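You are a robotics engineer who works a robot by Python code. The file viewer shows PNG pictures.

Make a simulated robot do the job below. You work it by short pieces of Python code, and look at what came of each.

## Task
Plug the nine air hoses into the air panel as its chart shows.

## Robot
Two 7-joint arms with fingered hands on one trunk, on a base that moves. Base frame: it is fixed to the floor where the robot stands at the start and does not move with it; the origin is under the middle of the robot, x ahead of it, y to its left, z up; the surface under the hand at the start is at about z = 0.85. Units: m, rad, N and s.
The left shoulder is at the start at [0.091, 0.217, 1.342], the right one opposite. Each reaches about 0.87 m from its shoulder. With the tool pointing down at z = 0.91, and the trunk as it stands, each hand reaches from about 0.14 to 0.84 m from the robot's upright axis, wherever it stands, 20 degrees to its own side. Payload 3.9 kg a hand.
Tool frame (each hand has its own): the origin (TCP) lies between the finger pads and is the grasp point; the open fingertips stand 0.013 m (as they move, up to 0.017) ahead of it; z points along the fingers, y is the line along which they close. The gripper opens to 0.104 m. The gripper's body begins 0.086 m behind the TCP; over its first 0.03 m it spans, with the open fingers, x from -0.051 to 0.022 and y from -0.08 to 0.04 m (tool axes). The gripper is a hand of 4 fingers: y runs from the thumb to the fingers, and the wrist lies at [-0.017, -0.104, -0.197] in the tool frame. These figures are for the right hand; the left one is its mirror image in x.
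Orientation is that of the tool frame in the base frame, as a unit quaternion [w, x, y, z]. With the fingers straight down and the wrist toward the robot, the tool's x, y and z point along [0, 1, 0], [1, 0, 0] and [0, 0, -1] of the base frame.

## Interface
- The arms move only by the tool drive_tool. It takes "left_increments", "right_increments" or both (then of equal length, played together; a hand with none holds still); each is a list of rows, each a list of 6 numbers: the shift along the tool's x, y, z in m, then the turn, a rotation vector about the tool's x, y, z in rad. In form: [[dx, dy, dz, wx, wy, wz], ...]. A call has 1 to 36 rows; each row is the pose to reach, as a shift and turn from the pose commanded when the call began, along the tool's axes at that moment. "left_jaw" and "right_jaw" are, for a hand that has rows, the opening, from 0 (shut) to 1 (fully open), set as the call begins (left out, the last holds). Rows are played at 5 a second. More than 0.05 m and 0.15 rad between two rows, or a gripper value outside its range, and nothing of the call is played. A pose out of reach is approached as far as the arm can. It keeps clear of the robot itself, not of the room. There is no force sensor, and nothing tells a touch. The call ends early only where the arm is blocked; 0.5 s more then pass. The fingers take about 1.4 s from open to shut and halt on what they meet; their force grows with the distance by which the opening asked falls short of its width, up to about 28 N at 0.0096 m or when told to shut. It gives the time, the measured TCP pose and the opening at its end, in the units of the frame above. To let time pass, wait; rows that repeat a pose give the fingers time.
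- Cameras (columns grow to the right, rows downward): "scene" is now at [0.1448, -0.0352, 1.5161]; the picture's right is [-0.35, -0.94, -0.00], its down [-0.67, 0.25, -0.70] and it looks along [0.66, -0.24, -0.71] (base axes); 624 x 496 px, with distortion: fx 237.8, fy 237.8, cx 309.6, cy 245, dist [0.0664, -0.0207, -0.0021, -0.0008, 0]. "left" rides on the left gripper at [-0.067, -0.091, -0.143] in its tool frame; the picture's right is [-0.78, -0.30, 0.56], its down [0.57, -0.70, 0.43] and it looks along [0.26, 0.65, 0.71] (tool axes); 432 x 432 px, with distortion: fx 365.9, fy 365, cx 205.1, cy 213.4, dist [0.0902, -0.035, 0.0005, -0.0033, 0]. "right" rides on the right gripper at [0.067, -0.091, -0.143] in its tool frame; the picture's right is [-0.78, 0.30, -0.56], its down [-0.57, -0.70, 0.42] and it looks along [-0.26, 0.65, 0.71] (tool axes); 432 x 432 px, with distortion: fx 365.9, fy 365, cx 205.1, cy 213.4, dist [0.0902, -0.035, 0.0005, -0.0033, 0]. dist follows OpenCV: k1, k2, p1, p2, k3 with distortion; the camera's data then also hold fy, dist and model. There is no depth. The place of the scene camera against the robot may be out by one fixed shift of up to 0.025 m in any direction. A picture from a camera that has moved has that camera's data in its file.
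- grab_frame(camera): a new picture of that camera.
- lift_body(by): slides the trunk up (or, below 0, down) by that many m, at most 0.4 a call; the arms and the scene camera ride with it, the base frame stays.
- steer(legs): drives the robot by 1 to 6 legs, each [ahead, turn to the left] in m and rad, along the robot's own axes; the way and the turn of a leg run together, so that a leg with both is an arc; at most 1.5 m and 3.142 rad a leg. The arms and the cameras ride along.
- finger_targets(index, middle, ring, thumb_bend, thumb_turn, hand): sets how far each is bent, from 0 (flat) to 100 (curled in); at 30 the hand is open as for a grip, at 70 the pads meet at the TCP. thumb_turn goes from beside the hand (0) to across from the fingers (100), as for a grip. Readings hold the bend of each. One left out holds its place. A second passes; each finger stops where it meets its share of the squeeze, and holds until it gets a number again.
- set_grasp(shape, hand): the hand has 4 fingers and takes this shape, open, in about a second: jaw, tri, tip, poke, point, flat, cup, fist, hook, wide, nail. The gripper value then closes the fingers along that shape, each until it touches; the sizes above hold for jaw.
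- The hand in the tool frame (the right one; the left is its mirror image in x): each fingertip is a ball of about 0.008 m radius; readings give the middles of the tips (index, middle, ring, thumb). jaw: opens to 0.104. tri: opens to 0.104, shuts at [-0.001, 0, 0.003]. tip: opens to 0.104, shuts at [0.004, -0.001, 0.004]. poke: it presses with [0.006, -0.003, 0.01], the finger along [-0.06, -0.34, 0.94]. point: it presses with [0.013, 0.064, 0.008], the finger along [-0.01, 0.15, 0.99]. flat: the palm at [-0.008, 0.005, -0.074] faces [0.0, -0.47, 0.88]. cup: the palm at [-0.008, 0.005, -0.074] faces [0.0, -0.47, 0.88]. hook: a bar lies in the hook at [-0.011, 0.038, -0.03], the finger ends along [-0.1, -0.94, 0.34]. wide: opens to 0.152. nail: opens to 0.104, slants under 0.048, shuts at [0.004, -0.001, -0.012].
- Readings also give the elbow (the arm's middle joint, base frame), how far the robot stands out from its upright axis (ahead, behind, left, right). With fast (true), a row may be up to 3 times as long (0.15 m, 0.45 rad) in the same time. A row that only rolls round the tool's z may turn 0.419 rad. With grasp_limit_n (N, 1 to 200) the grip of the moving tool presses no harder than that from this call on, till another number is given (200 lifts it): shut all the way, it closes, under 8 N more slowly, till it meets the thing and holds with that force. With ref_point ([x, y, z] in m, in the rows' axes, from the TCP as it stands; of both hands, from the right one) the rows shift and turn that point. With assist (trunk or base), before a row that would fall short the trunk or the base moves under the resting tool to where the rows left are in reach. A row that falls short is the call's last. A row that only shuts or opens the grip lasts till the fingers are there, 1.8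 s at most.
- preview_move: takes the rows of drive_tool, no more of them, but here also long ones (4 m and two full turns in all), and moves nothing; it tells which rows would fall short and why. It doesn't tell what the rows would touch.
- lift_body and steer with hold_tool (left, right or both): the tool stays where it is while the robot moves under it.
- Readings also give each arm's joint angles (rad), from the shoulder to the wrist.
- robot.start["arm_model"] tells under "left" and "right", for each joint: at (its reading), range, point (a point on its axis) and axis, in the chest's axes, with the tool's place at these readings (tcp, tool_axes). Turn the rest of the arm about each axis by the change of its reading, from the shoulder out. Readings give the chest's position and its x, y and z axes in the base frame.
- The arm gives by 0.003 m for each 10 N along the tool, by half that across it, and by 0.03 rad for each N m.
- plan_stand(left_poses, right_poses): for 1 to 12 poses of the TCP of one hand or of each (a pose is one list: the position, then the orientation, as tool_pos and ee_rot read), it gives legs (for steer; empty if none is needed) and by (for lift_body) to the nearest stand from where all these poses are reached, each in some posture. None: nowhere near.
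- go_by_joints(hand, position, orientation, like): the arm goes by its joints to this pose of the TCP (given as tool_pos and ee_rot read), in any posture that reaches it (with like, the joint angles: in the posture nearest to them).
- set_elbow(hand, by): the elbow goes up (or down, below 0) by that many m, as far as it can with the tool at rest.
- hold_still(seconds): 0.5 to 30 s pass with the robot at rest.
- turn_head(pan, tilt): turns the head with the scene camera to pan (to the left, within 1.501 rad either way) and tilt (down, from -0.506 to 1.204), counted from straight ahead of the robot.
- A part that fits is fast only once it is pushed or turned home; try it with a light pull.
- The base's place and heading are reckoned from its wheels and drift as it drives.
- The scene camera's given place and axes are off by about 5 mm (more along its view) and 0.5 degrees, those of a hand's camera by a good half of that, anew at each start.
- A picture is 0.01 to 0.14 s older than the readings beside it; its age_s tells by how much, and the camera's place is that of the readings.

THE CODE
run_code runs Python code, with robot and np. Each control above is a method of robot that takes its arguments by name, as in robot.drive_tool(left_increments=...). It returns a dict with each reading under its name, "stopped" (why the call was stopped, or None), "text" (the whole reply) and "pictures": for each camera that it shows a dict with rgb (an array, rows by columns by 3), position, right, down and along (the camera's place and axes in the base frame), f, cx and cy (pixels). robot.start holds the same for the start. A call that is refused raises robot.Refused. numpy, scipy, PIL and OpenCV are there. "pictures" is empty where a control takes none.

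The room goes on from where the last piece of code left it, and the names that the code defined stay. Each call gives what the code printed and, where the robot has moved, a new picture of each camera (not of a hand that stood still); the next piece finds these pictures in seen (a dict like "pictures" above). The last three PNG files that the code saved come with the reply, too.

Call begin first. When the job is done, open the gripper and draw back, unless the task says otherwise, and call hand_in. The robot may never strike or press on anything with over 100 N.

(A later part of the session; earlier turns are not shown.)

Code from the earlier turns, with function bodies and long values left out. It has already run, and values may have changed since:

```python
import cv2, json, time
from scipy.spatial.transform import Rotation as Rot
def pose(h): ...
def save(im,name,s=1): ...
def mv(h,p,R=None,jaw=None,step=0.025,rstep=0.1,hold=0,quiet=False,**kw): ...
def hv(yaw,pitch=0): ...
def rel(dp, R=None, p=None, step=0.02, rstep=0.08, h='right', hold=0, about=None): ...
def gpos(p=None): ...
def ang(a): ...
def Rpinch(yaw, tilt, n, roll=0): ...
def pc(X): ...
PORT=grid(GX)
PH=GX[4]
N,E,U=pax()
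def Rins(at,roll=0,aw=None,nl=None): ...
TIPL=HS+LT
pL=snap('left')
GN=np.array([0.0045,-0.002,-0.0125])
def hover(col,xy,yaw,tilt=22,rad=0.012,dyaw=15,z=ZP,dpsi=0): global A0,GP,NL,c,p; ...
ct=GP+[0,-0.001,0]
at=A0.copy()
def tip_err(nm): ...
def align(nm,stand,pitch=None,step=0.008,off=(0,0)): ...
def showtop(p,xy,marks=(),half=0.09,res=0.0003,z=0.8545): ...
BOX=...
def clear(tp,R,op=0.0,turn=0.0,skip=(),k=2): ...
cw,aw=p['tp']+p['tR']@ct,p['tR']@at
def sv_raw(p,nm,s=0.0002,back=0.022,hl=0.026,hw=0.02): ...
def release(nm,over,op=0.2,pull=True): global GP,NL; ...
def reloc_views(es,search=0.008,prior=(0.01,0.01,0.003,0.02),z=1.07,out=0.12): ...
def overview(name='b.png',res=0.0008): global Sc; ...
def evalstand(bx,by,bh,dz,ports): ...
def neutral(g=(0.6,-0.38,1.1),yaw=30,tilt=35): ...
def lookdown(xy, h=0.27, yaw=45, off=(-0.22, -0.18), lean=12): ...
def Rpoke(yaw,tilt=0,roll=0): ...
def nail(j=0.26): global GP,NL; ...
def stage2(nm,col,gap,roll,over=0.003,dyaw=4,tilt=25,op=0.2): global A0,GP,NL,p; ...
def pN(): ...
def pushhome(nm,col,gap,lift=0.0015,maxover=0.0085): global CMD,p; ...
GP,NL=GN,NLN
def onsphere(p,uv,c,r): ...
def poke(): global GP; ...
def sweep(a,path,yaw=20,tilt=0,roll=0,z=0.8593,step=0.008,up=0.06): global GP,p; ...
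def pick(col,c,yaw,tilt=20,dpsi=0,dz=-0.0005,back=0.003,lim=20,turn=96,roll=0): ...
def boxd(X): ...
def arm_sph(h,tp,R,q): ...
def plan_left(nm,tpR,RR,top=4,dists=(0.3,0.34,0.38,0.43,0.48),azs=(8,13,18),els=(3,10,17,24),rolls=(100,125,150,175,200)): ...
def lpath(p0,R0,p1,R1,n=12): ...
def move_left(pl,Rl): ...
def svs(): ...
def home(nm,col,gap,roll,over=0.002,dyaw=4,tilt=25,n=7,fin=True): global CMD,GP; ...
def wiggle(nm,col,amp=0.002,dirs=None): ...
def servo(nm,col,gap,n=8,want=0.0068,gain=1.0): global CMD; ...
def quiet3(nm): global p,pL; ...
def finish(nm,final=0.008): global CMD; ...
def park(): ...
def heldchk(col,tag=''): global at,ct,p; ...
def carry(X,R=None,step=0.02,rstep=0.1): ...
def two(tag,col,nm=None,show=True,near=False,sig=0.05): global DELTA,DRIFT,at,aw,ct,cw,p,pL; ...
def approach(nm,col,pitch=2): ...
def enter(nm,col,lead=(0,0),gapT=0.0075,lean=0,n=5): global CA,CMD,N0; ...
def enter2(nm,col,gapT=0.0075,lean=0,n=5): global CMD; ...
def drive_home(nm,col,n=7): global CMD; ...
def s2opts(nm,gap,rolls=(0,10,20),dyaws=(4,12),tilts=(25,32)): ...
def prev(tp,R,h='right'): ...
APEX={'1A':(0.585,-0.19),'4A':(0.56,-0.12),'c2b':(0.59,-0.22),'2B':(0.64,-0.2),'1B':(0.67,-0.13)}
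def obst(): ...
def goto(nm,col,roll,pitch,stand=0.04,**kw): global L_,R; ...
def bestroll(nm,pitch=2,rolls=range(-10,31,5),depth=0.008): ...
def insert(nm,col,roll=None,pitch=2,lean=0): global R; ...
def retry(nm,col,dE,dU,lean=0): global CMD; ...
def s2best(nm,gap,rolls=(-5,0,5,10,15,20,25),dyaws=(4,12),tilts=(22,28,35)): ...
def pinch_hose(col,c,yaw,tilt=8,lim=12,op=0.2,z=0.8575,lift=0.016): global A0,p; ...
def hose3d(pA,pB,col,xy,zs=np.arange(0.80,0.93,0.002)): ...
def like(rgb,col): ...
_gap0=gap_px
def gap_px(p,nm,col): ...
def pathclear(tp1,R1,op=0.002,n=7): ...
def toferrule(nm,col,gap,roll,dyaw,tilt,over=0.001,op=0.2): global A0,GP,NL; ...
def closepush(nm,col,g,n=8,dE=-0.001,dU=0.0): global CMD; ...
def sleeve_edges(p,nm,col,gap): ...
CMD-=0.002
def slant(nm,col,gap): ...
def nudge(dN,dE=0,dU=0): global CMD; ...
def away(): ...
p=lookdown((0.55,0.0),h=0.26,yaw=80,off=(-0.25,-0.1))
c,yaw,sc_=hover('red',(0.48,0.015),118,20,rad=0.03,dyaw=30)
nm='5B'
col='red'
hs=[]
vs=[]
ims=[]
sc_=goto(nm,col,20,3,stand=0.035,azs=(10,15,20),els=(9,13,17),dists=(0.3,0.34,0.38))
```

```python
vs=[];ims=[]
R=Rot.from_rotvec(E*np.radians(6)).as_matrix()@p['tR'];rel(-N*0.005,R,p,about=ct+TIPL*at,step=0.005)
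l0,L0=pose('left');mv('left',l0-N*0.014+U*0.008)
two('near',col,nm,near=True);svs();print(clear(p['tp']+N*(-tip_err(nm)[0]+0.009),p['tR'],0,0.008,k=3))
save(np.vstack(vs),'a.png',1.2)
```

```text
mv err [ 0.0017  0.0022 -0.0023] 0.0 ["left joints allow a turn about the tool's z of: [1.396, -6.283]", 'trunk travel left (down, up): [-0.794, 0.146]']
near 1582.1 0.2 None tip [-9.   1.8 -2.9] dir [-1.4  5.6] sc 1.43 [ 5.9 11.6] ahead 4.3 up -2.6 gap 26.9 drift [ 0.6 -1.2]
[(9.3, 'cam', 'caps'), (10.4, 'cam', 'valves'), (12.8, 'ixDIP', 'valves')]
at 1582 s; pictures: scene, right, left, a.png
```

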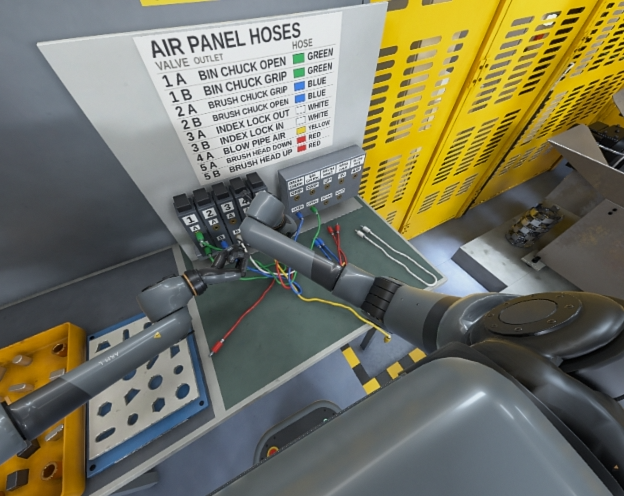

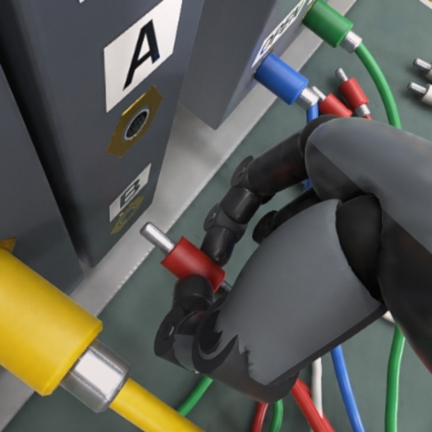

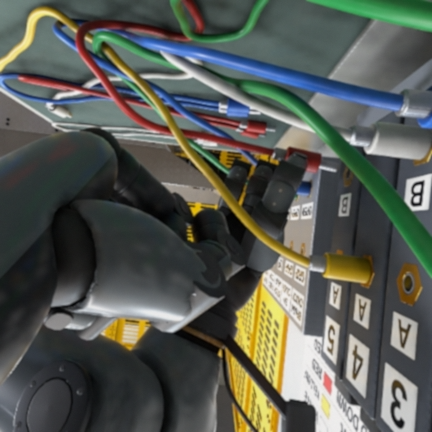

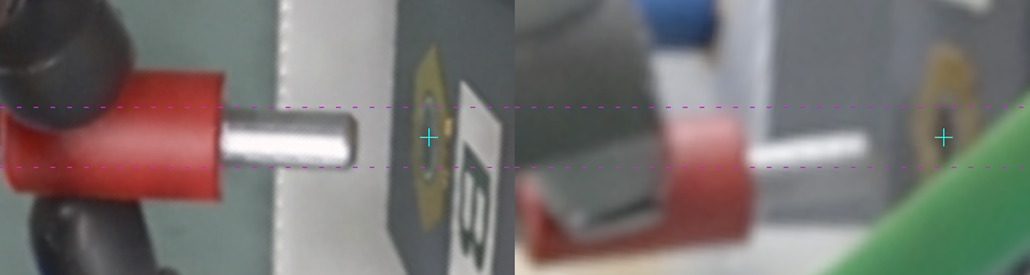

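```python
vs=[]
l0,L0=pose('left');mv('left',l0-N*0.004+U*0.005,quiet=True)
align(nm,0.0045,None,0.005,off=(0,0.0005))
sc_=two('mouth',col,nm,near=True,show=False);svs();e=tip_err(nm)
if sc_>0.9 and np.hypot(e[1],e[2])<0.002: g=enter(nm,col,(0,0),lean=2)
save(np.vstack(vs[:2]+vs[2:][-2:]),'a.png',1.0)
```

```text
mouth 1584.1 1.3 0.3 tip [-4.7 -0.1  0.6] dir [-1.5  6.3] sc 1.44 [ 5.1 11.5] ahead 4.3 up -3.0 gap 26.9 drift [ 0.1 -0. ]
  in: gap 12.8 depth 2.9 over 0.1 lat [ 0.5 -2.6] [(15.5, 'thMCP', '4A')]
  in: gap 12.4 depth 3.3 over 2.1 lat [ 0.5 -1.5] [(15.9, 'thMCP', '4A')]
  in: gap 8.4 depth 6.9 over 1.4 lat [-0.2  0.1] [(13.2, 'thMCP', '4A')]
  in: gap 7.4 depth 8.5 over 3.4 lat [0.6 0.3] [(12.9, 'ixDIP', 'valves')]
at 1590 s; pictures: scene, right, left, a.png
```

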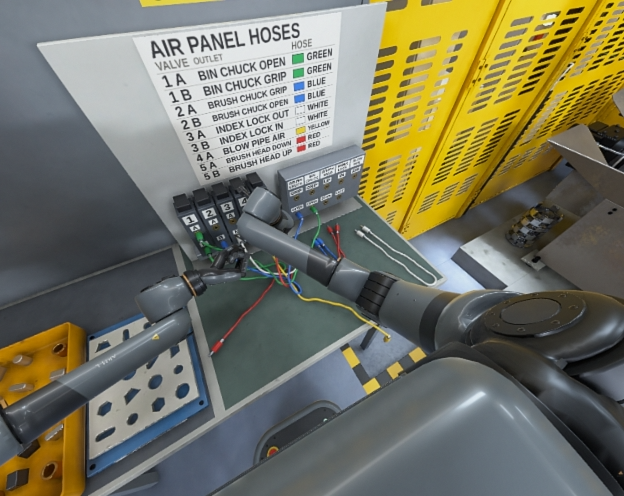

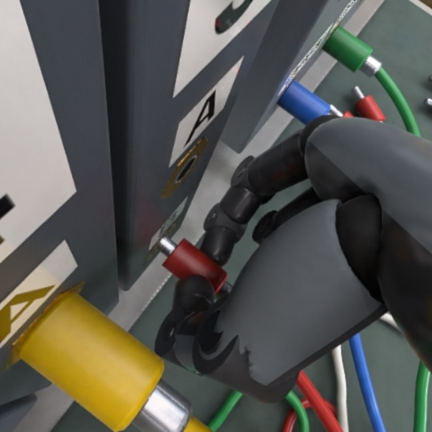

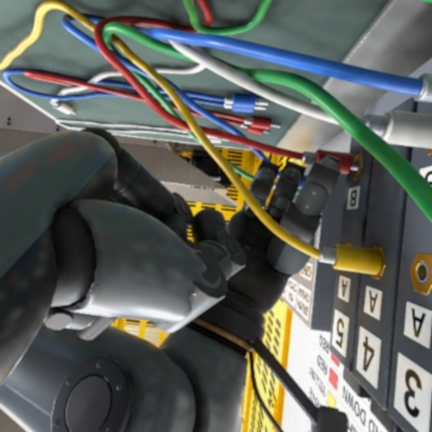

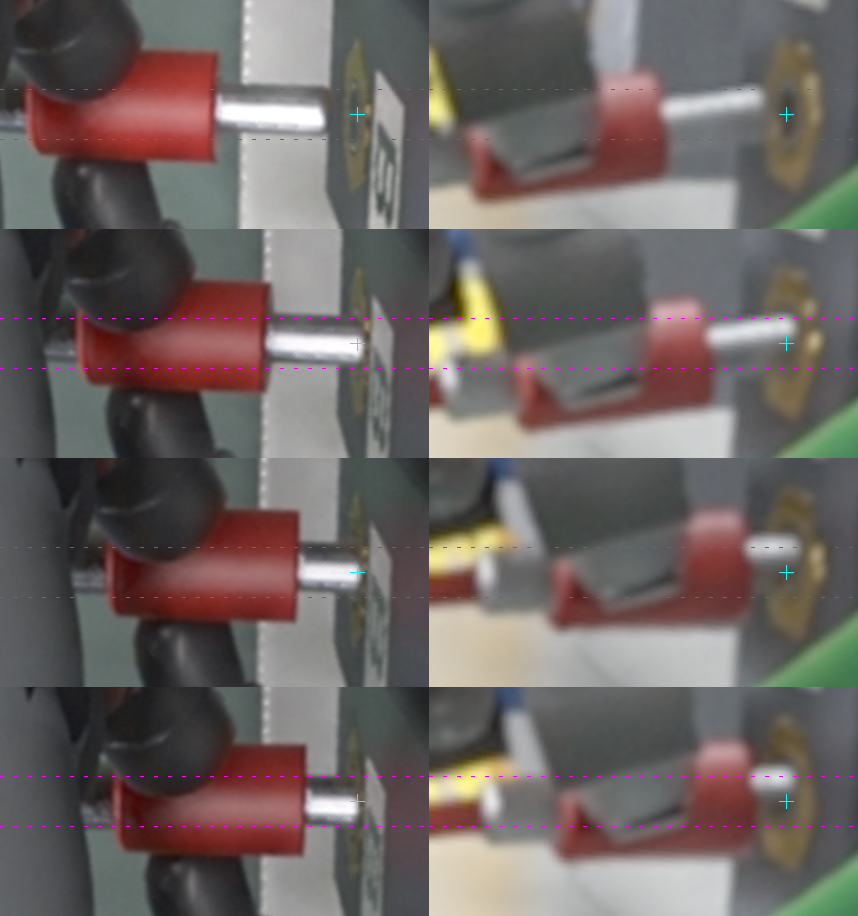

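```python
def servo(nm,col,gap,n=10,want=0.007,gain=1.2):
    global CMD
    last=None;W=[U,-E,-2*U,2*E,U*2,-2*E];wi=0
    for i in range(n+1):
        g=gap_px(p,nm,col);g=gap if g is None else max(g,0)/1e3
        a,eL,eR=slant(nm,col,g);over=CMD-pN()
        print('  gap %.1f over %.1f lean'%(g*1e3,over*1e3),a.round(1),'pinch',np.round((pc(gpos(p))-pc(PORT[nm]))*1e3,1))
        if (g<0.0009 and over>0.005 and pN()>-0.034) or i==n: break
        a=a+[0,0.3];lat=np.clip(np.radians(a)*0.04*gain,-0.003,0.003)*(np.abs(a)>0.7)
        if g<0.001: lat*=0
        d=E*lat[0]+U*lat[1];w=want
        if np.abs(a).max()>2.2 and g>=0.001: w=0.003
        elif last is not None and pN()-last<0.0005 and over>0.0055 and g>=0.001:
            if np.abs(a).max()>1.3: w=0.003
            else: d=W[wi%6]*0.002;wi+=1;print('   wiggle')
        last=pN();st=np.clip(w-over+(0.001 if g>0.002 else 0),-0.004,0.004)
        rel(N*st+d,None,p,step=0.0025);CMD+=st
        quiet3(nm)
    return CMD-pN()
def home2(nm,col,gap,over=0.002,**kw):
    o,cl=s2best(nm,gap,**kw)
    R,_=Rpinch(np.degrees(PH)+o['dyaw'],o['tilt'],[0.0085,0.025,0.0008],o['roll'])
    pcl=pathclear(PORT[nm]-N*(gap+0.034)-R@GN,R);print('path',min(pcl))
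    if cl<2 or min(pcl)[0]<-0.5: return False
    g=toferrule(nm,col,gap,over=over,**o)
    if abs(g-gap)>0.0035: print('moved');return False
    g2=closepush(nm,col,g,n=10,dE=-0.0015,dU=-0.0005)
    if g2 is not None and g2<0.9 and pN()>-0.034: finish(nm);return True
    return False
vs=[]
ok=home2(nm,col,0.0074,over=0.003,rolls=(10,15,20,25),tilts=(22,28,33));print(ok)
save(np.vstack(vs[:2]+vs[2:][-3:]),'a.png',0.9)
```

```text
s2 20 4 28 (9.8, 'thMCP', '4A') m 0.39 left 0.058
path (13.0, 'ixDIP', 'valves')
open: gap 6.0 [1.3 0.3] pinch [-42.3  -0.4   1.8] [(11.7, 'thMCP', '4A'), (20.0, 'thPP', '4A')]
  gap 5.6 over 0.0 lean [-0.8 -1. ] pinch [-38.4  -1.5  -1.6]
  gap 5.4 over 3.0 lean [-0.8 -1.6] pinch [-37.4  -1.5  -1.9]
  gap 4.4 over 5.3 lean [-1.2 -0.9] pinch [-35.7  -2.   -2.2]
  gap 0.0 over 4.9 lean [-1.2  0.9] pinch [-32.6  -2.4  -2.6]
  gap 0.0 over 6.1 lean [-1.2  0.9] pinch [-31.7  -2.7  -1.4]
final pinch [-30.5  -2.7  -3.4] [ 0.0074  0.008  -0.0116 -0.0004 -0.0092 -0.0163] cam [-0.014   0.1827  1.1118]
final pinch [-30.4  -2.8  -3.4] [ 0.0074  0.008  -0.0116 -0.0004 -0.0092 -0.0163] cam [-0.0141  0.1827  1.1119]
pull pinch [-32.1  -2.8  -2.3] [ 0.0074  0.0076 -0.01    0.0006 -0.008  -0.0151] cam [-0.0156  0.1831  1.113 ]
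free pinch [-77.1   2.6  59. ] [ 0.0091  0.0194 -0.0123  0.0008 -0.0219 -0.0132] cam [-0.0622  0.1897  1.1736]
True
at 1613 s; pictures: scene, right, a.png
```

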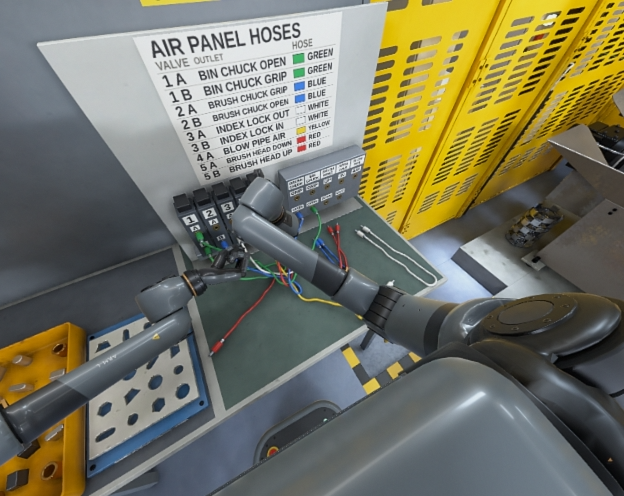

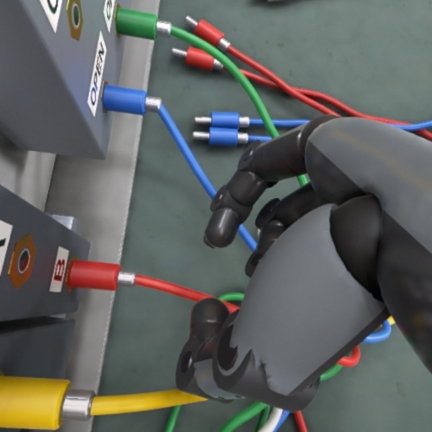

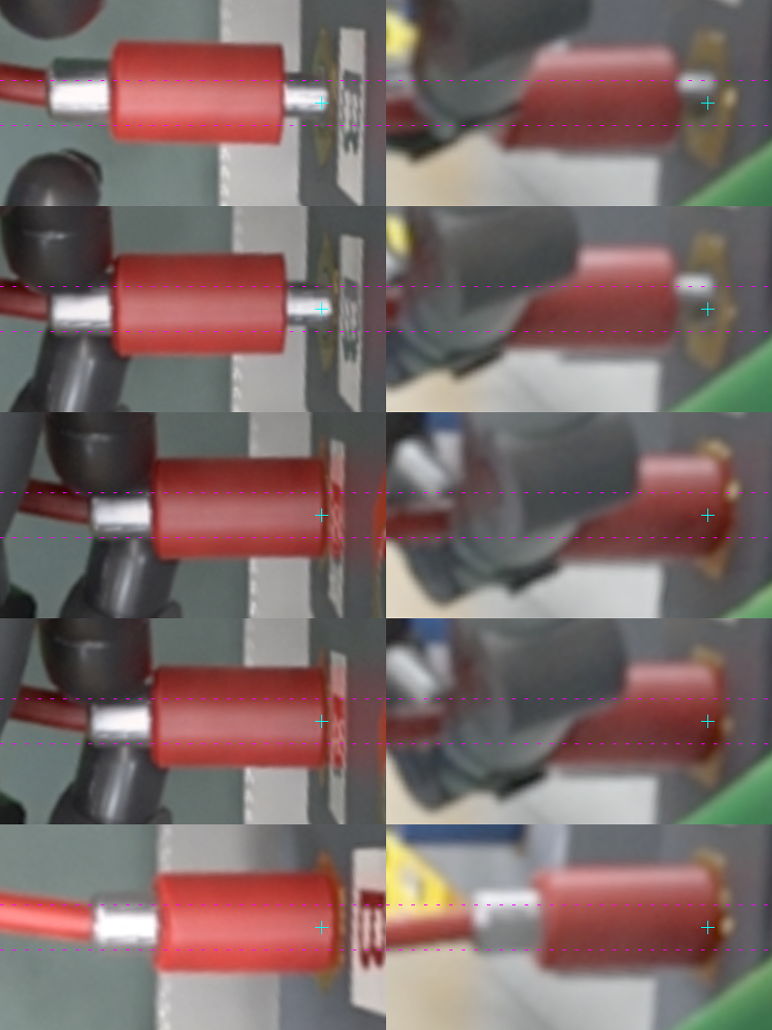

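```python
APEX['5B']=(0.58,-0.2)
rel(-N*0.04+U*0.04+E*0.04)
l0,L0=pose('left');mv('left',l0+[-0.04,0.04,0.04],quiet=True);park();away()
neutral((0.56,-0.45,1.08),20,25)
p=lookdown((0.62,-0.45),h=0.3,yaw=10,off=(-0.2,-0.15))
save(showtop(p,(0.6,-0.46),half=0.16,res=0.0004),'c.png');pA=p
```

```text
left direct [0.111 0.102 0.158]
[-0.089, 1.787, -0.703, 2.402, 0.866, 0.504, -1.48]
ik [-0.1   0.51 -0.05  2.24  0.14 -1.28  1.37] 0.0
[-0.117, 0.648, -0.091, 2.25, 0.185, -1.243, 1.496] [0.1212, -0.3592, 1.1096]
ik [-0.11  0.5   0.04  2.18  0.07 -1.42  1.33] 0.0
[-0.131, 0.56, 0.028, 2.194, 0.101, -1.412, 1.377] [0.1205, -0.341, 1.096]
at 1629 s; pictures: scene, right, left, b.png, c.png
```

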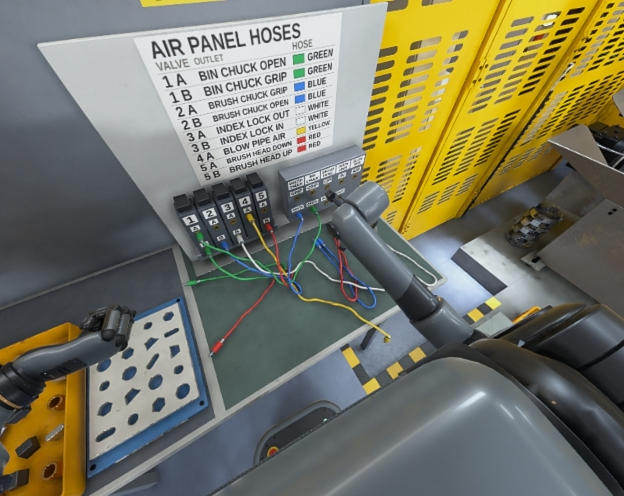

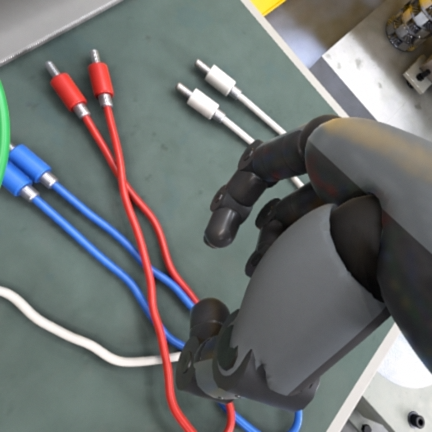

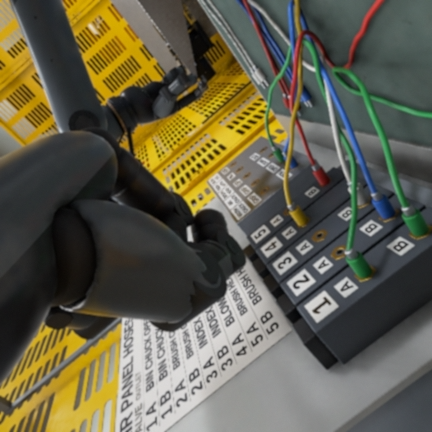

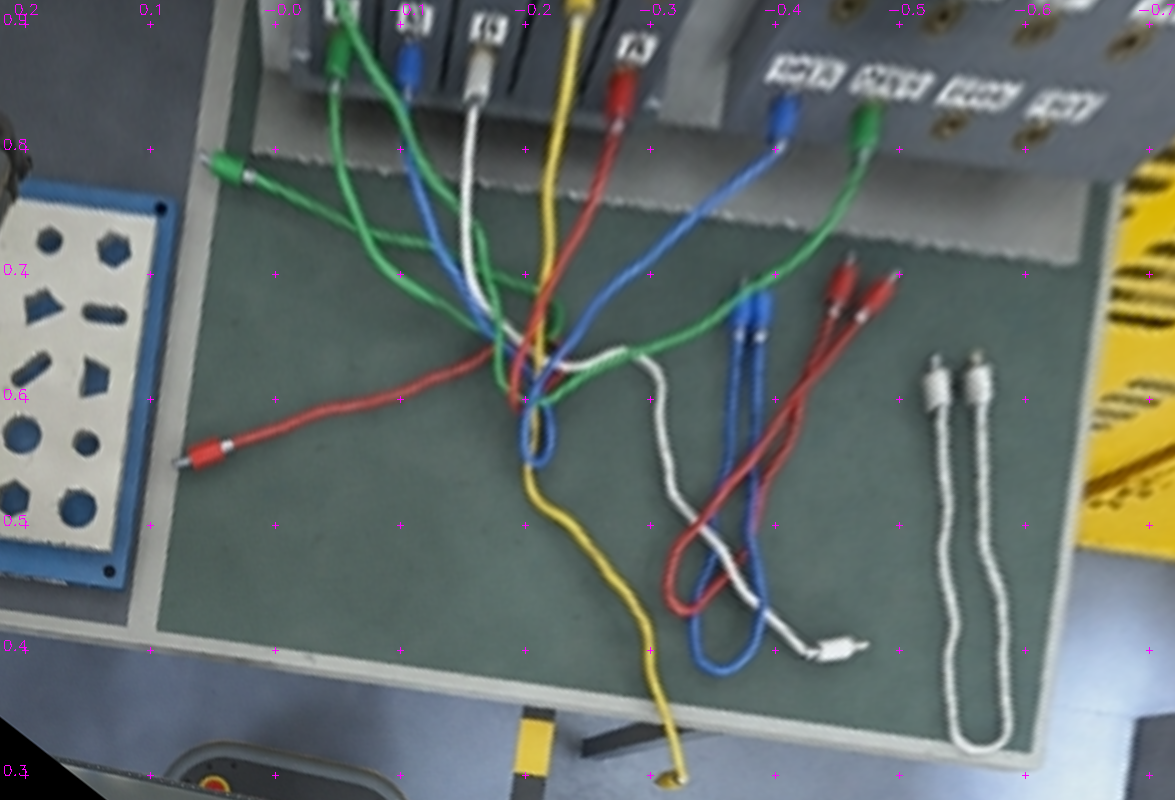

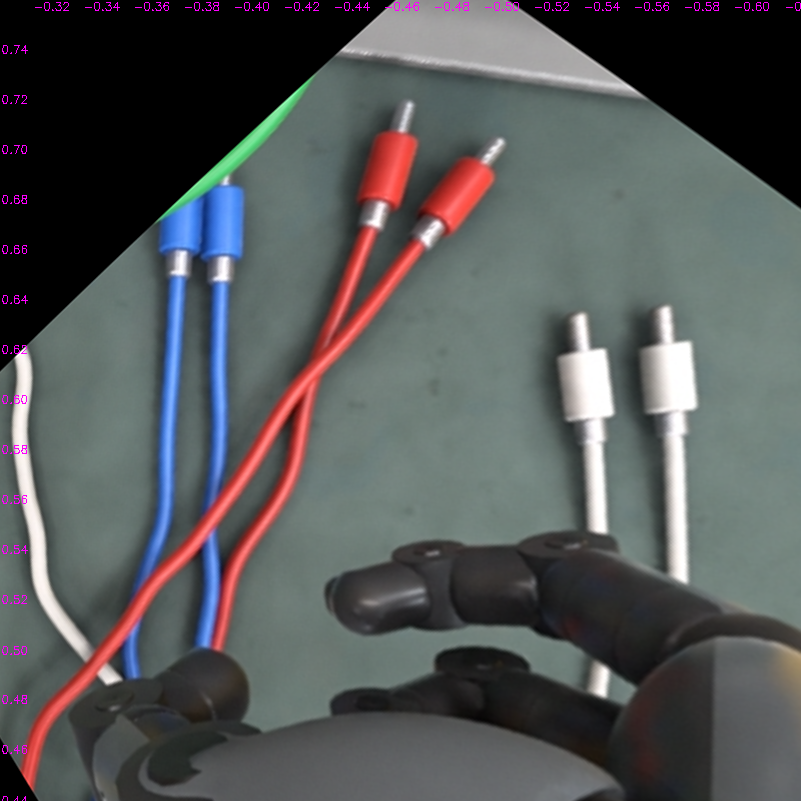

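```python
poke()
im=sweep((0.535,-0.553),[(0.538,-0.521)],yaw=10,up=0.07)
nail()
c,yaw,sc_=hover('white',(0.605,-0.503),5,20,rad=0.018,dyaw=22)
save(showtop(p,(0.6,-0.51),half=0.08,marks=[c]),'b.png')
```

```text
down [ 0.5352 -0.552   0.8595] [ 0.0052 -0.0077  0.0008] [ 0.0052 -0.0077  0.0008]
end [ 0.5386 -0.5212  0.8596] [ 0.0052 -0.0077  0.0008]
hover [ 0.6062 -0.5039  0.859 ] 7.6 1.01 [0.028, 0.452, -0.154, 1.576, -0.185, -1.333, 1.911]
at 1645 s; pictures: scene, right, b.png
```

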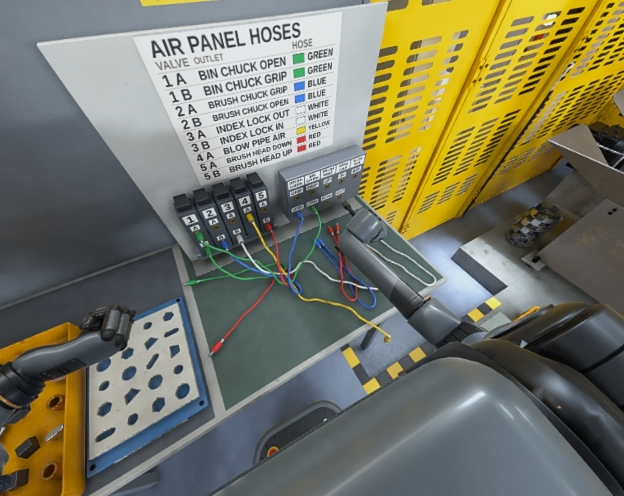

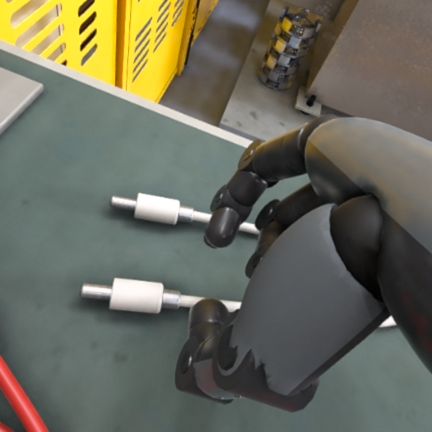

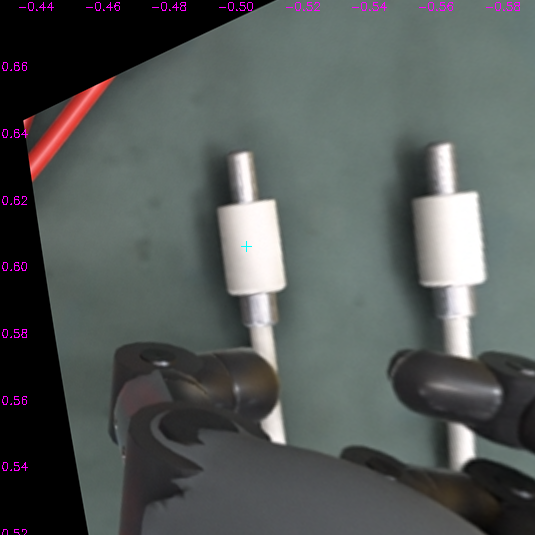

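```python
nm='c4b';col='white';vs=[];ims=[]
pick(col,c,yaw,21,back=0.005,lim=26,turn=97.5)
carry([0.61,-0.51,0.95],Rins(at,5,hv(0,15)),step=0.015);heldchk(col)
roll=bestroll(nm,4)
sc_=goto(nm,col,roll,4,stand=0.035,azs=(12,17),els=(10,15,20),dists=(0.3,0.34))
save(np.hstack(ims),'b.png',0.8)
```

```text
clear [(95.2, 'cam', 'c2b'), (105.6, 'cam', 'outlets')] 0.68
down 0.66 [-0.0052 -0.0011  0.0001] [0.103, 0.428, -0.195, 1.363, -0.199, -1.166, 1.937]
held 0.68 [15.2 -2.1 -8.9] [10.5 12.1] ahead 6.3 up -2.1 gap 27.1 0.0118
[ 0.0076  0.0089 -0.0111  0.0119 -0.0178 -0.0134]
held  1655.3 0.65 [13.6 12.2] ahead 6.4 up -2.4 gap 27.1 [ 0.603 -0.51   0.95 ]
[((14.4, 'cam', 'outlets'), -10), ((14.5, 'ixDIP', 'outlets'), -5), ((14.3, 'ixDIP', 'outlets'), 0), ((14.2, 'ixDIP', 'outlets'), 5), ((14.0, 'ixDIP', 'outlets'), 10), ((13.8, 'ixDIP', 'outlets'), 15), ((13.6, 'ixDIP', 'outlets'), 20), ((13.3, 'ixPIP', 'outlets'), 25), ((13.0, 'ixPIP', 'outlets'), 30)]
clear at 8mm [(14.0, 'ixDIP', 'outlets'), (14.4, 'ixPIP', 'outlets'), (16.7, 'index', 'outlets')] margin 0.75
(0.3, 17, 10, 200) [0.048 0.018 0.058] 0.14 [ 0.98 -0.26 -1.54  0.52  0.77  0.39 -2.53]
(0.3, 17, 10, 175) [0.048 0.016 0.042] 0.22 [ 0.99 -0.18 -1.41  0.69  0.67  0.26 -2.09]
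left direct [0.048 0.018 0.06 ]
mv err [ 0.0001  0.004  -0.0005] 0.016 ["left hand out of reach, approached as far as the arm can: row 15 (row 15: the arm would meet the robot's body; short by 0.006 m and 0.017 rad)", "left joints allow a turn about the tool's z of: [0.0, 0.0]", 'trunk travel left (down, up): [-0.794, 0.146]']
standoff 1661.2 2 4 tip [-36.8   0.7  -1.9] dir [-0.7  3.9] sc 1.22 [13.4 13.1] ahead 5.9 up -2.9 gap 26.3 drift [ 0.2 -0.5]
[0.278, 0.569, -0.182, 1.403, 0.108, -1.248, 1.621]
at 1661 s; pictures: scene, right, left, a.png, b.png
```

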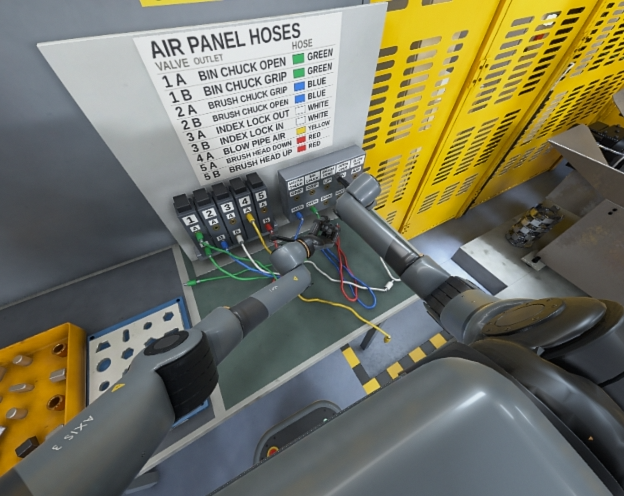

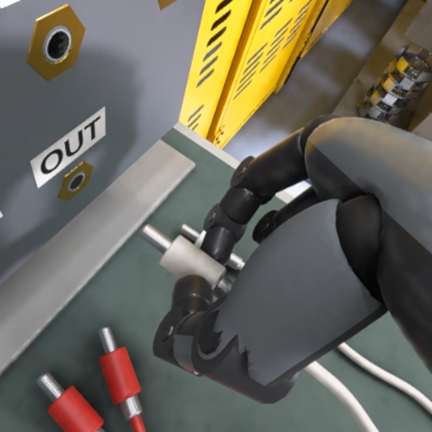

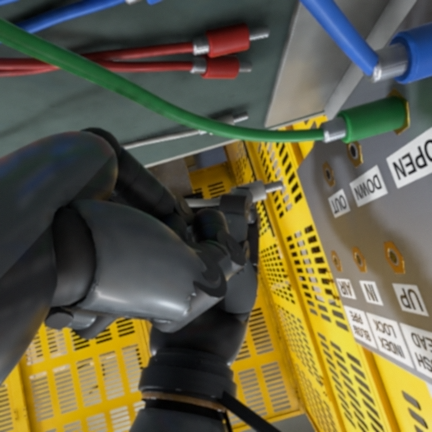

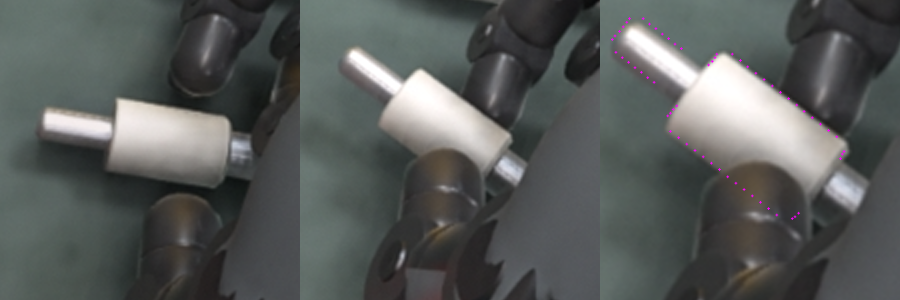

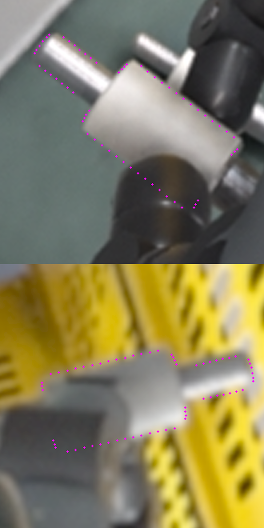

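```python
def insert(nm,col,roll=None,pitch=2,lean=0,minsc=0.75):
    global R
    for pt in range(pitch,14,2):
        R=Rins(at,roll,hv(np.degrees(PH),pt));cl=clear(PORT[nm]+N*0.008-R@(ct+TIPL*at),R,0,0.008,k=30)
        if min([c_[0] for c_ in cl if c_[2] in BOX]+[99])>4: break
    pitch=pt;print('pitch',pt,cl[:2])
    rel(PORT[nm]-N*0.013-(cw+TIPL*aw),R,p,about=ct+TIPL*at,step=0.012)
    two('near',col,nm,near=True,show=False);d1=DRIFT.copy()
    d=ang(aw)-[np.degrees(PH),pitch]
    align(nm,0.0045,pitch if abs(d[0])>2.5 else None,0.005)
    sc_=two('mouth',col,nm,near=True,show=False);svs();e=tip_err(nm)
    cl=clear(p['tp']+N*(-e[0]+0.007),p['tR'],0,0.008,k=2);print('clear in',cl)
    lead=np.clip(DRIFT*0.7,-0.0008,0.0015)*(np.sign(d1)==np.sign(DRIFT))*(np.abs(DRIFT)>0.0006)
    if sc_>minsc and np.hypot(e[1],e[2])<0.003 and cl[0][0]>-0.5: return enter(nm,col,lead,lean=lean)
vs=[]
g=insert(nm,col,10)
save(np.vstack(vs[:2]+vs[2:][-2:]),'a.png',1.0)
```

```text
pitch 2 [(11.9, 'ixPIP', 'outlets'), (12.5, 'ixDIP', 'outlets')]
near 1662.6 0.3 0.0 tip [-13.4   0.4   0.4] dir [-0.5  2.2] sc 1.04 [13.2 13.4] ahead 5.8 up -3.1 gap 26.3 drift [ 0.4 -0.1]
mouth 1663.8 0.3 -0.2 tip [-5.1  0.4 -0.6] dir [-1.1  2.8] sc 0.72 [12.5 14. ] ahead 5.7 up -3.4 gap 26.3 drift [0.2 0. ]
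clear in [(12.9, 'ixPIP', 'outlets'), (13.4, 'ixDIP', 'outlets')]
at 1664 s; pictures: scene, right, a.png
```

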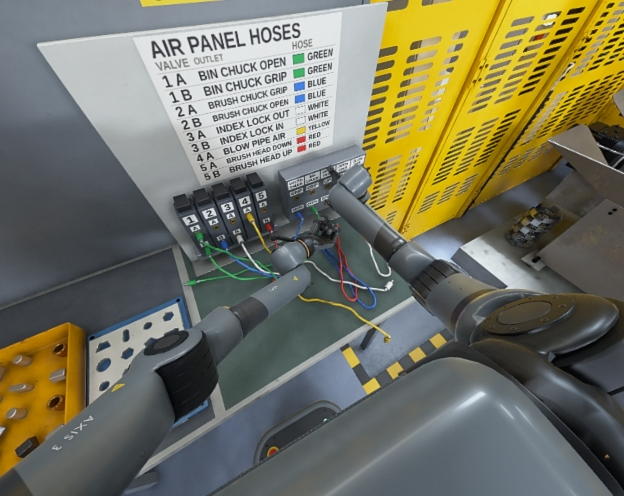

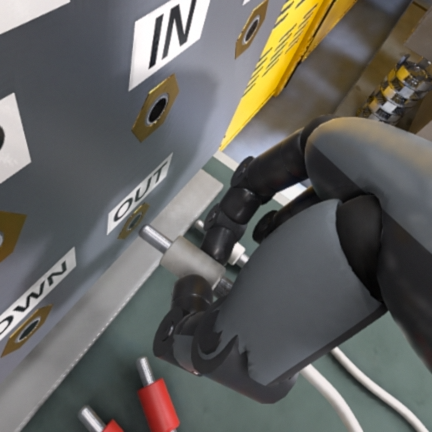

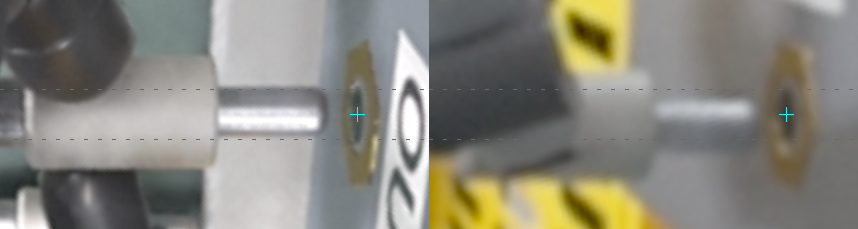

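```python
vs=[]
g=enter(nm,col,(-0.0003,-0.0004))
if g is not None and 4<g<9:
    ok=home2(nm,col,g/1e3,over=max(CMD-pN(),0));print(ok)
save(np.vstack(vs[:1]+vs[1:][-4:]),'a.png',0.9)
```

```text
in: gap 11.6 depth 3.5 over -0.5 lat [-0.4 -0.9] [(16.3, 'ixPIP', 'outlets')]
  in: gap 9.6 depth 6.1 over 0.9 lat [ 0.4 -0. ] [(13.7, 'ixPIP', 'outlets')]
  in: gap 5.2 depth 10.5 over 0.5 lat [-0.7 -0.1] [(9.4, 'ixPIP', 'outlets')]
s2 10 4 28 (18.4, 'thIP', 'outlets') m 0.61 left 0.058
path (9.6, 'ixPIP', 'outlets')
open: gap 6.4 [-1.4  2.9] pinch [-40.2  -0.8   0.4] [(25.1, 'cam', 'outlets'), (27.1, 'thIP', 'outlets')]
  gap 13.8 over 0.0 lean [-5.   2.9] pinch [-38.1  -1.1  -1.4]
  gap 12.6 over 2.9 lean [-2.7  0.5] pinch [-37.   -2.1  -0.3]
  gap 12.4 over 3.3 lean [-1.9  2.7] pinch [-36.2  -3.8  -0.3]
  gap 13.0 over 5.1 lean [-3.6  8.5] pinch [-37.3  -4.6   1.8]
  gap 13.0 over 4.3 lean [-2.4  7.9] pinch [-37.6  -6.9   2.7]
  gap 4.8 over 3.8 lean [ 1.5 -2.9] pinch [-37.5  -7.3   2.8]
  gap 12.2 over 3.3 lean [-1.1  8.6] pinch [-36.8  -7.5   2.7]
  gap 5.0 over 5.0 lean [ 1.7 -3.5] pinch [-37.8  -6.8   3.9]
  gap 12.4 over 3.2 lean [-0.7  7.1] pinch [-37.1  -7.6   3. ]
  gap 13.2 over 4.9 lean [-2.3  7.9] pinch [-38.   -7.2   3.5]
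  gap 12.4 over 3.5 lean [-0.8  6.5] pinch [-37.5  -8.2   4.7]
False
at 1689 s; pictures: scene, right, left, a.png
```

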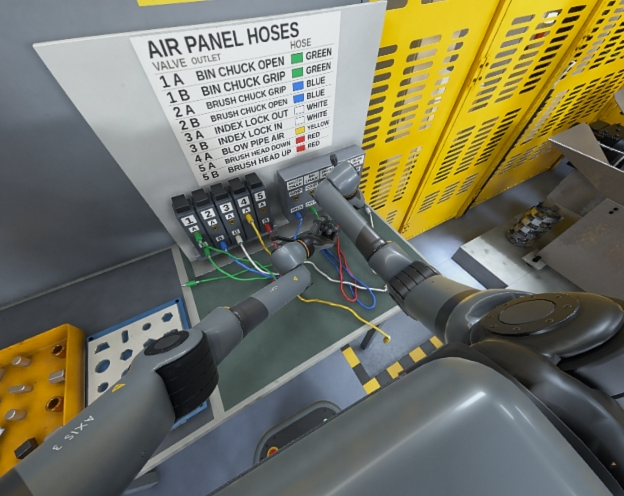

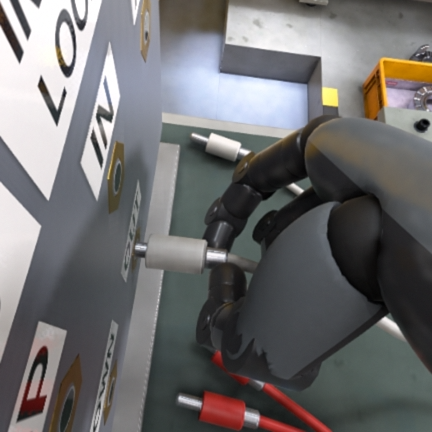

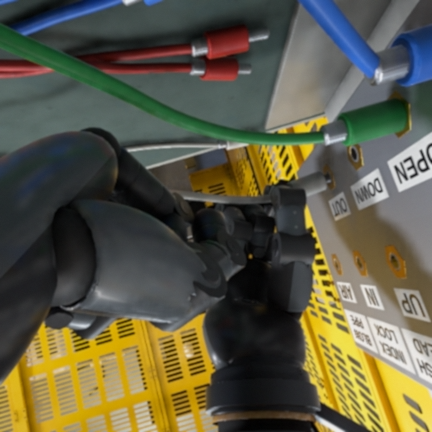

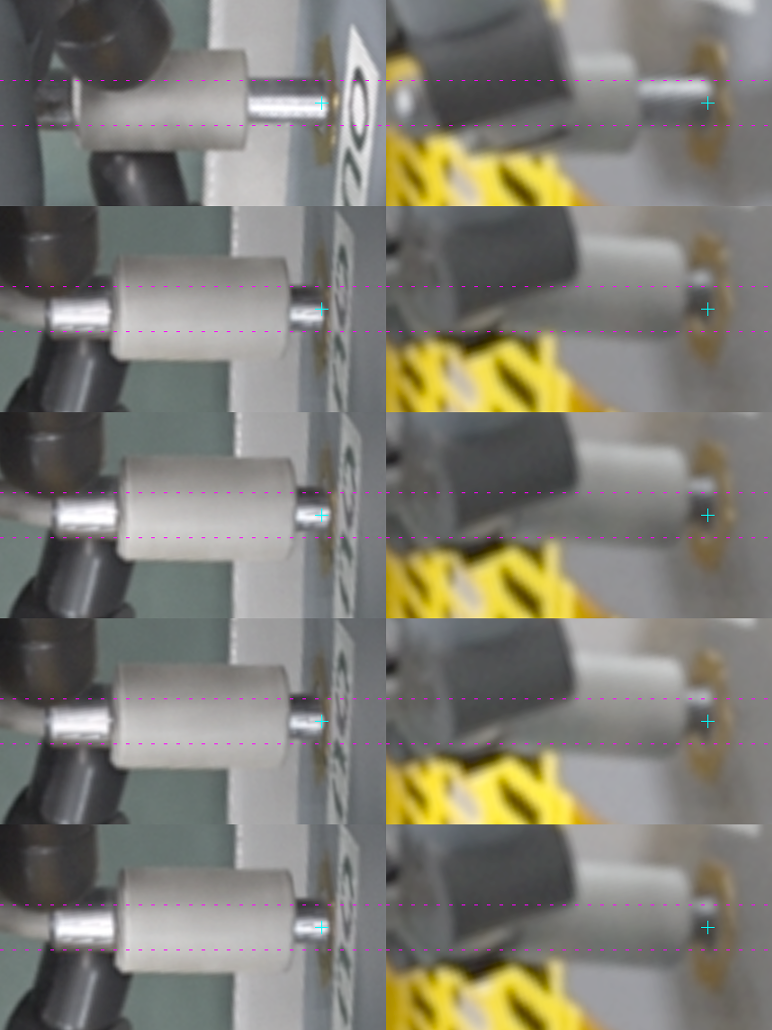

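```python
def gexp():
    return (-pN()-0.032) if GP[1]>-0.001 else 0.0153-(pN()-N0)
def gap_px(p,nm,col):
    if col!='white': return _gap0(p,nm,col)
    im,gx,k,w=sv_raw(p,nm);im=cv2.GaussianBlur(im.astype(np.float32),(0,0),1);ge=gexp()
    a=im[(np.abs(k)>0.0048)&(np.abs(k)<0.0068)].mean(0);b=im[(np.abs(k)>0.0095)&(np.abs(k)<0.0115)].mean(0)
    gr=np.abs(np.gradient(a,axis=0)).mean(1)-0.7*np.abs(np.gradient(b,axis=0)).mean(1)
    ok=(np.abs(-gx-ge)<0.0028)&(gx<0.002)
    if not ok.any(): return round(ge*1e3,1)
    return round(float(-gx[ok][np.argmax(gr[ok])]*1e3),1)
vs=[]
nudge(-0.001,0.0055,-0.012);nudge(0,0,-0.002)
print(sleeve_edges(pL,nm,col,0.005),sleeve_edges(p,nm,col,0.005))
save(np.vstack(vs),'a.png',1.0)
```

```text
gap 3.6 over 2.8 lean [ 1.  -3.1] pinch [-37.8  -7.3   1. ] [ 0.0119 -0.0042]
gap 3.0 over 2.2 lean [ 0.7 -2.5] pinch [-37.2  -5.2   1.3] [ 0.0119 -0.0057]
[(0.591, -3.7, 2.0), (0.671, -1.7, 2.2)] [(0.653, -0.0, -0.2), (0.696, -0.0, -0.4)]
at 1692 s; pictures: scene, right, a.png
```

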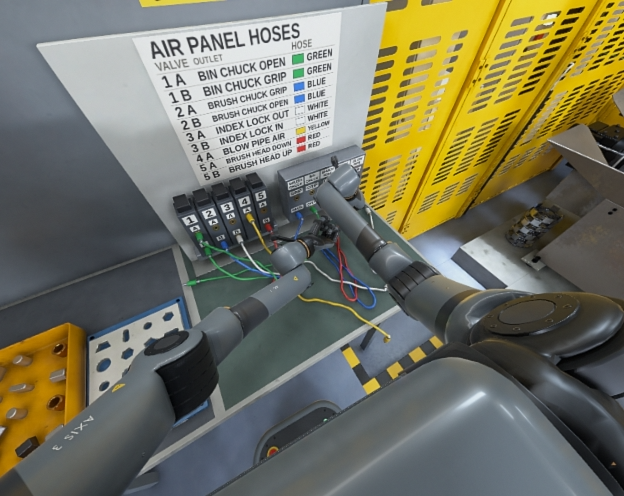

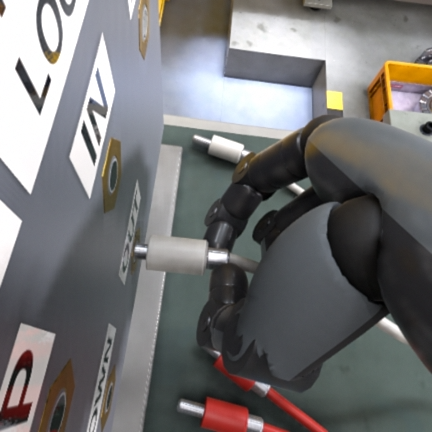

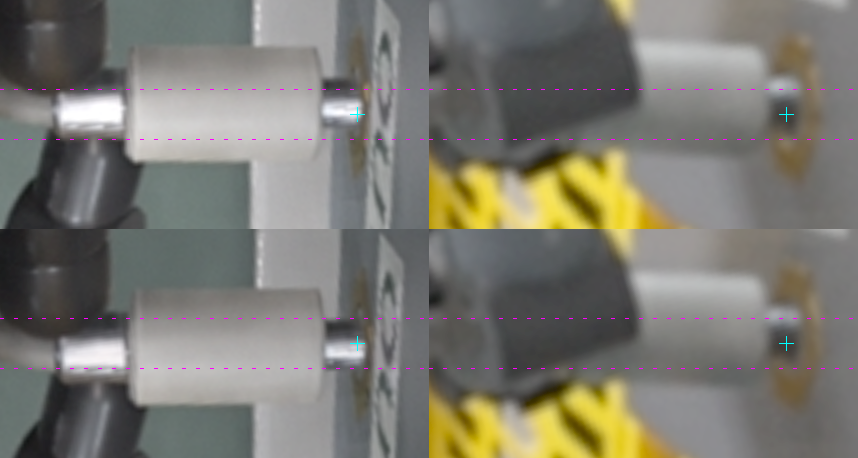

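```python
def gap_px(p,nm,col):
    if col!='white': return _gap0(p,nm,col)
    return round(((-pN()-0.0318) if GP[1]>-0.001 else 0.0153-(pN()-N0))*1e3,1)
vs=[]
servo(nm,col,0.005,6)
save(np.vstack(vs[-3:]),'a.png',1.0)
```

```text
gap 5.4 over 2.2 lean [ 0.4 -1.5] pinch [-37.2  -5.2   1.3]
  gap 4.1 over 4.9 lean [-0.6  0.1] pinch [-35.9  -4.7  -1.2]
  gap 1.6 over 5.5 lean [-0.7  0.1] pinch [-33.4  -5.   -1.5]
  gap 0.0 over 4.1 lean [ 0.5 -1.5] pinch [-30.5  -6.3  -1.6]
  gap 0.0 over 6.2 lean [ 0.4 -1.2] pinch [-29.7  -4.8  -2.1]
at 1698 s; pictures: scene, right, a.png
```

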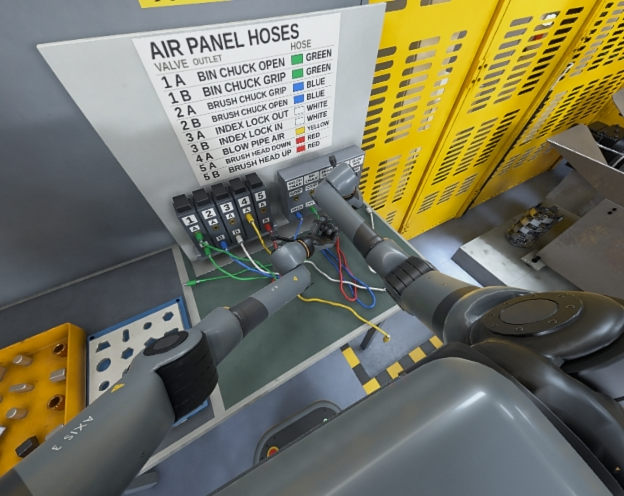

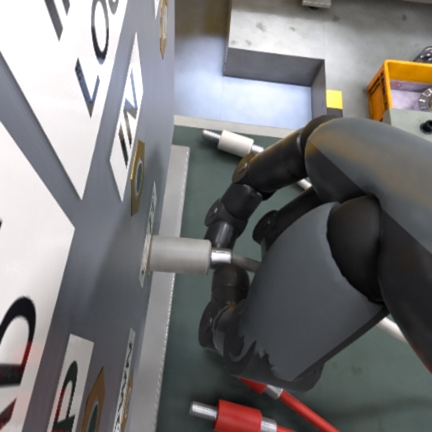

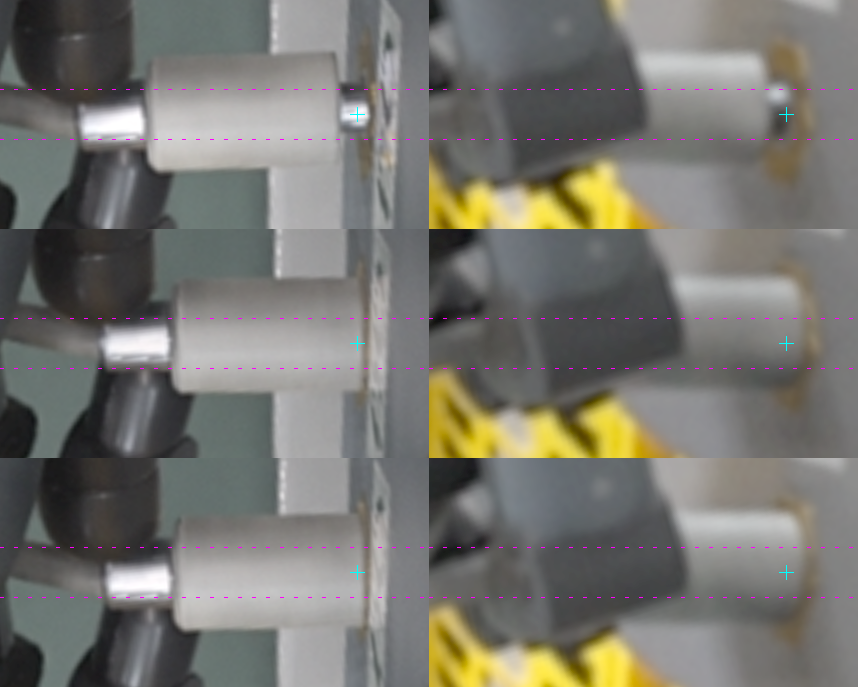

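```python
vs=[];finish(nm,0.007);save(np.vstack(vs[-2:]),'a.png',1.0)
APEX['c4b']=(0.52,-0.52)
rel(-N*0.04+U*0.04)
l0,L0=pose('left');mv('left',l0+[-0.03,0.07,0.04],quiet=True);park()
p=lookdown((0.6,-0.52),h=0.32,yaw=10,off=(-0.2,-0.15))
save(showtop(p,(0.58,-0.5),half=0.17,res=0.0004),'c.png');pA=p
```

```text
final pinch [-29.7  -4.9  -2.2] [ 0.0079  0.0122 -0.0121 -0.0014 -0.004  -0.0167] cam [-0.0141  0.4416  1.1082]
pull pinch [-32.5  -8.   -1.1] [ 0.0079  0.011  -0.0123 -0.0014 -0.004  -0.0167] cam [-0.0177  0.4385  1.1094]
free pinch [-76.   -6.6  62.9] [ 0.0084  0.0206 -0.0128  0.     -0.0219 -0.0131] cam [-0.0631  0.4408  1.1729]
left direct [0.1   0.078 0.156]
[0.099, 1.815, -0.897, 2.41, 0.902, 0.529, -1.501]
at 1715 s; pictures: scene, right, left, a.png, c.png
```

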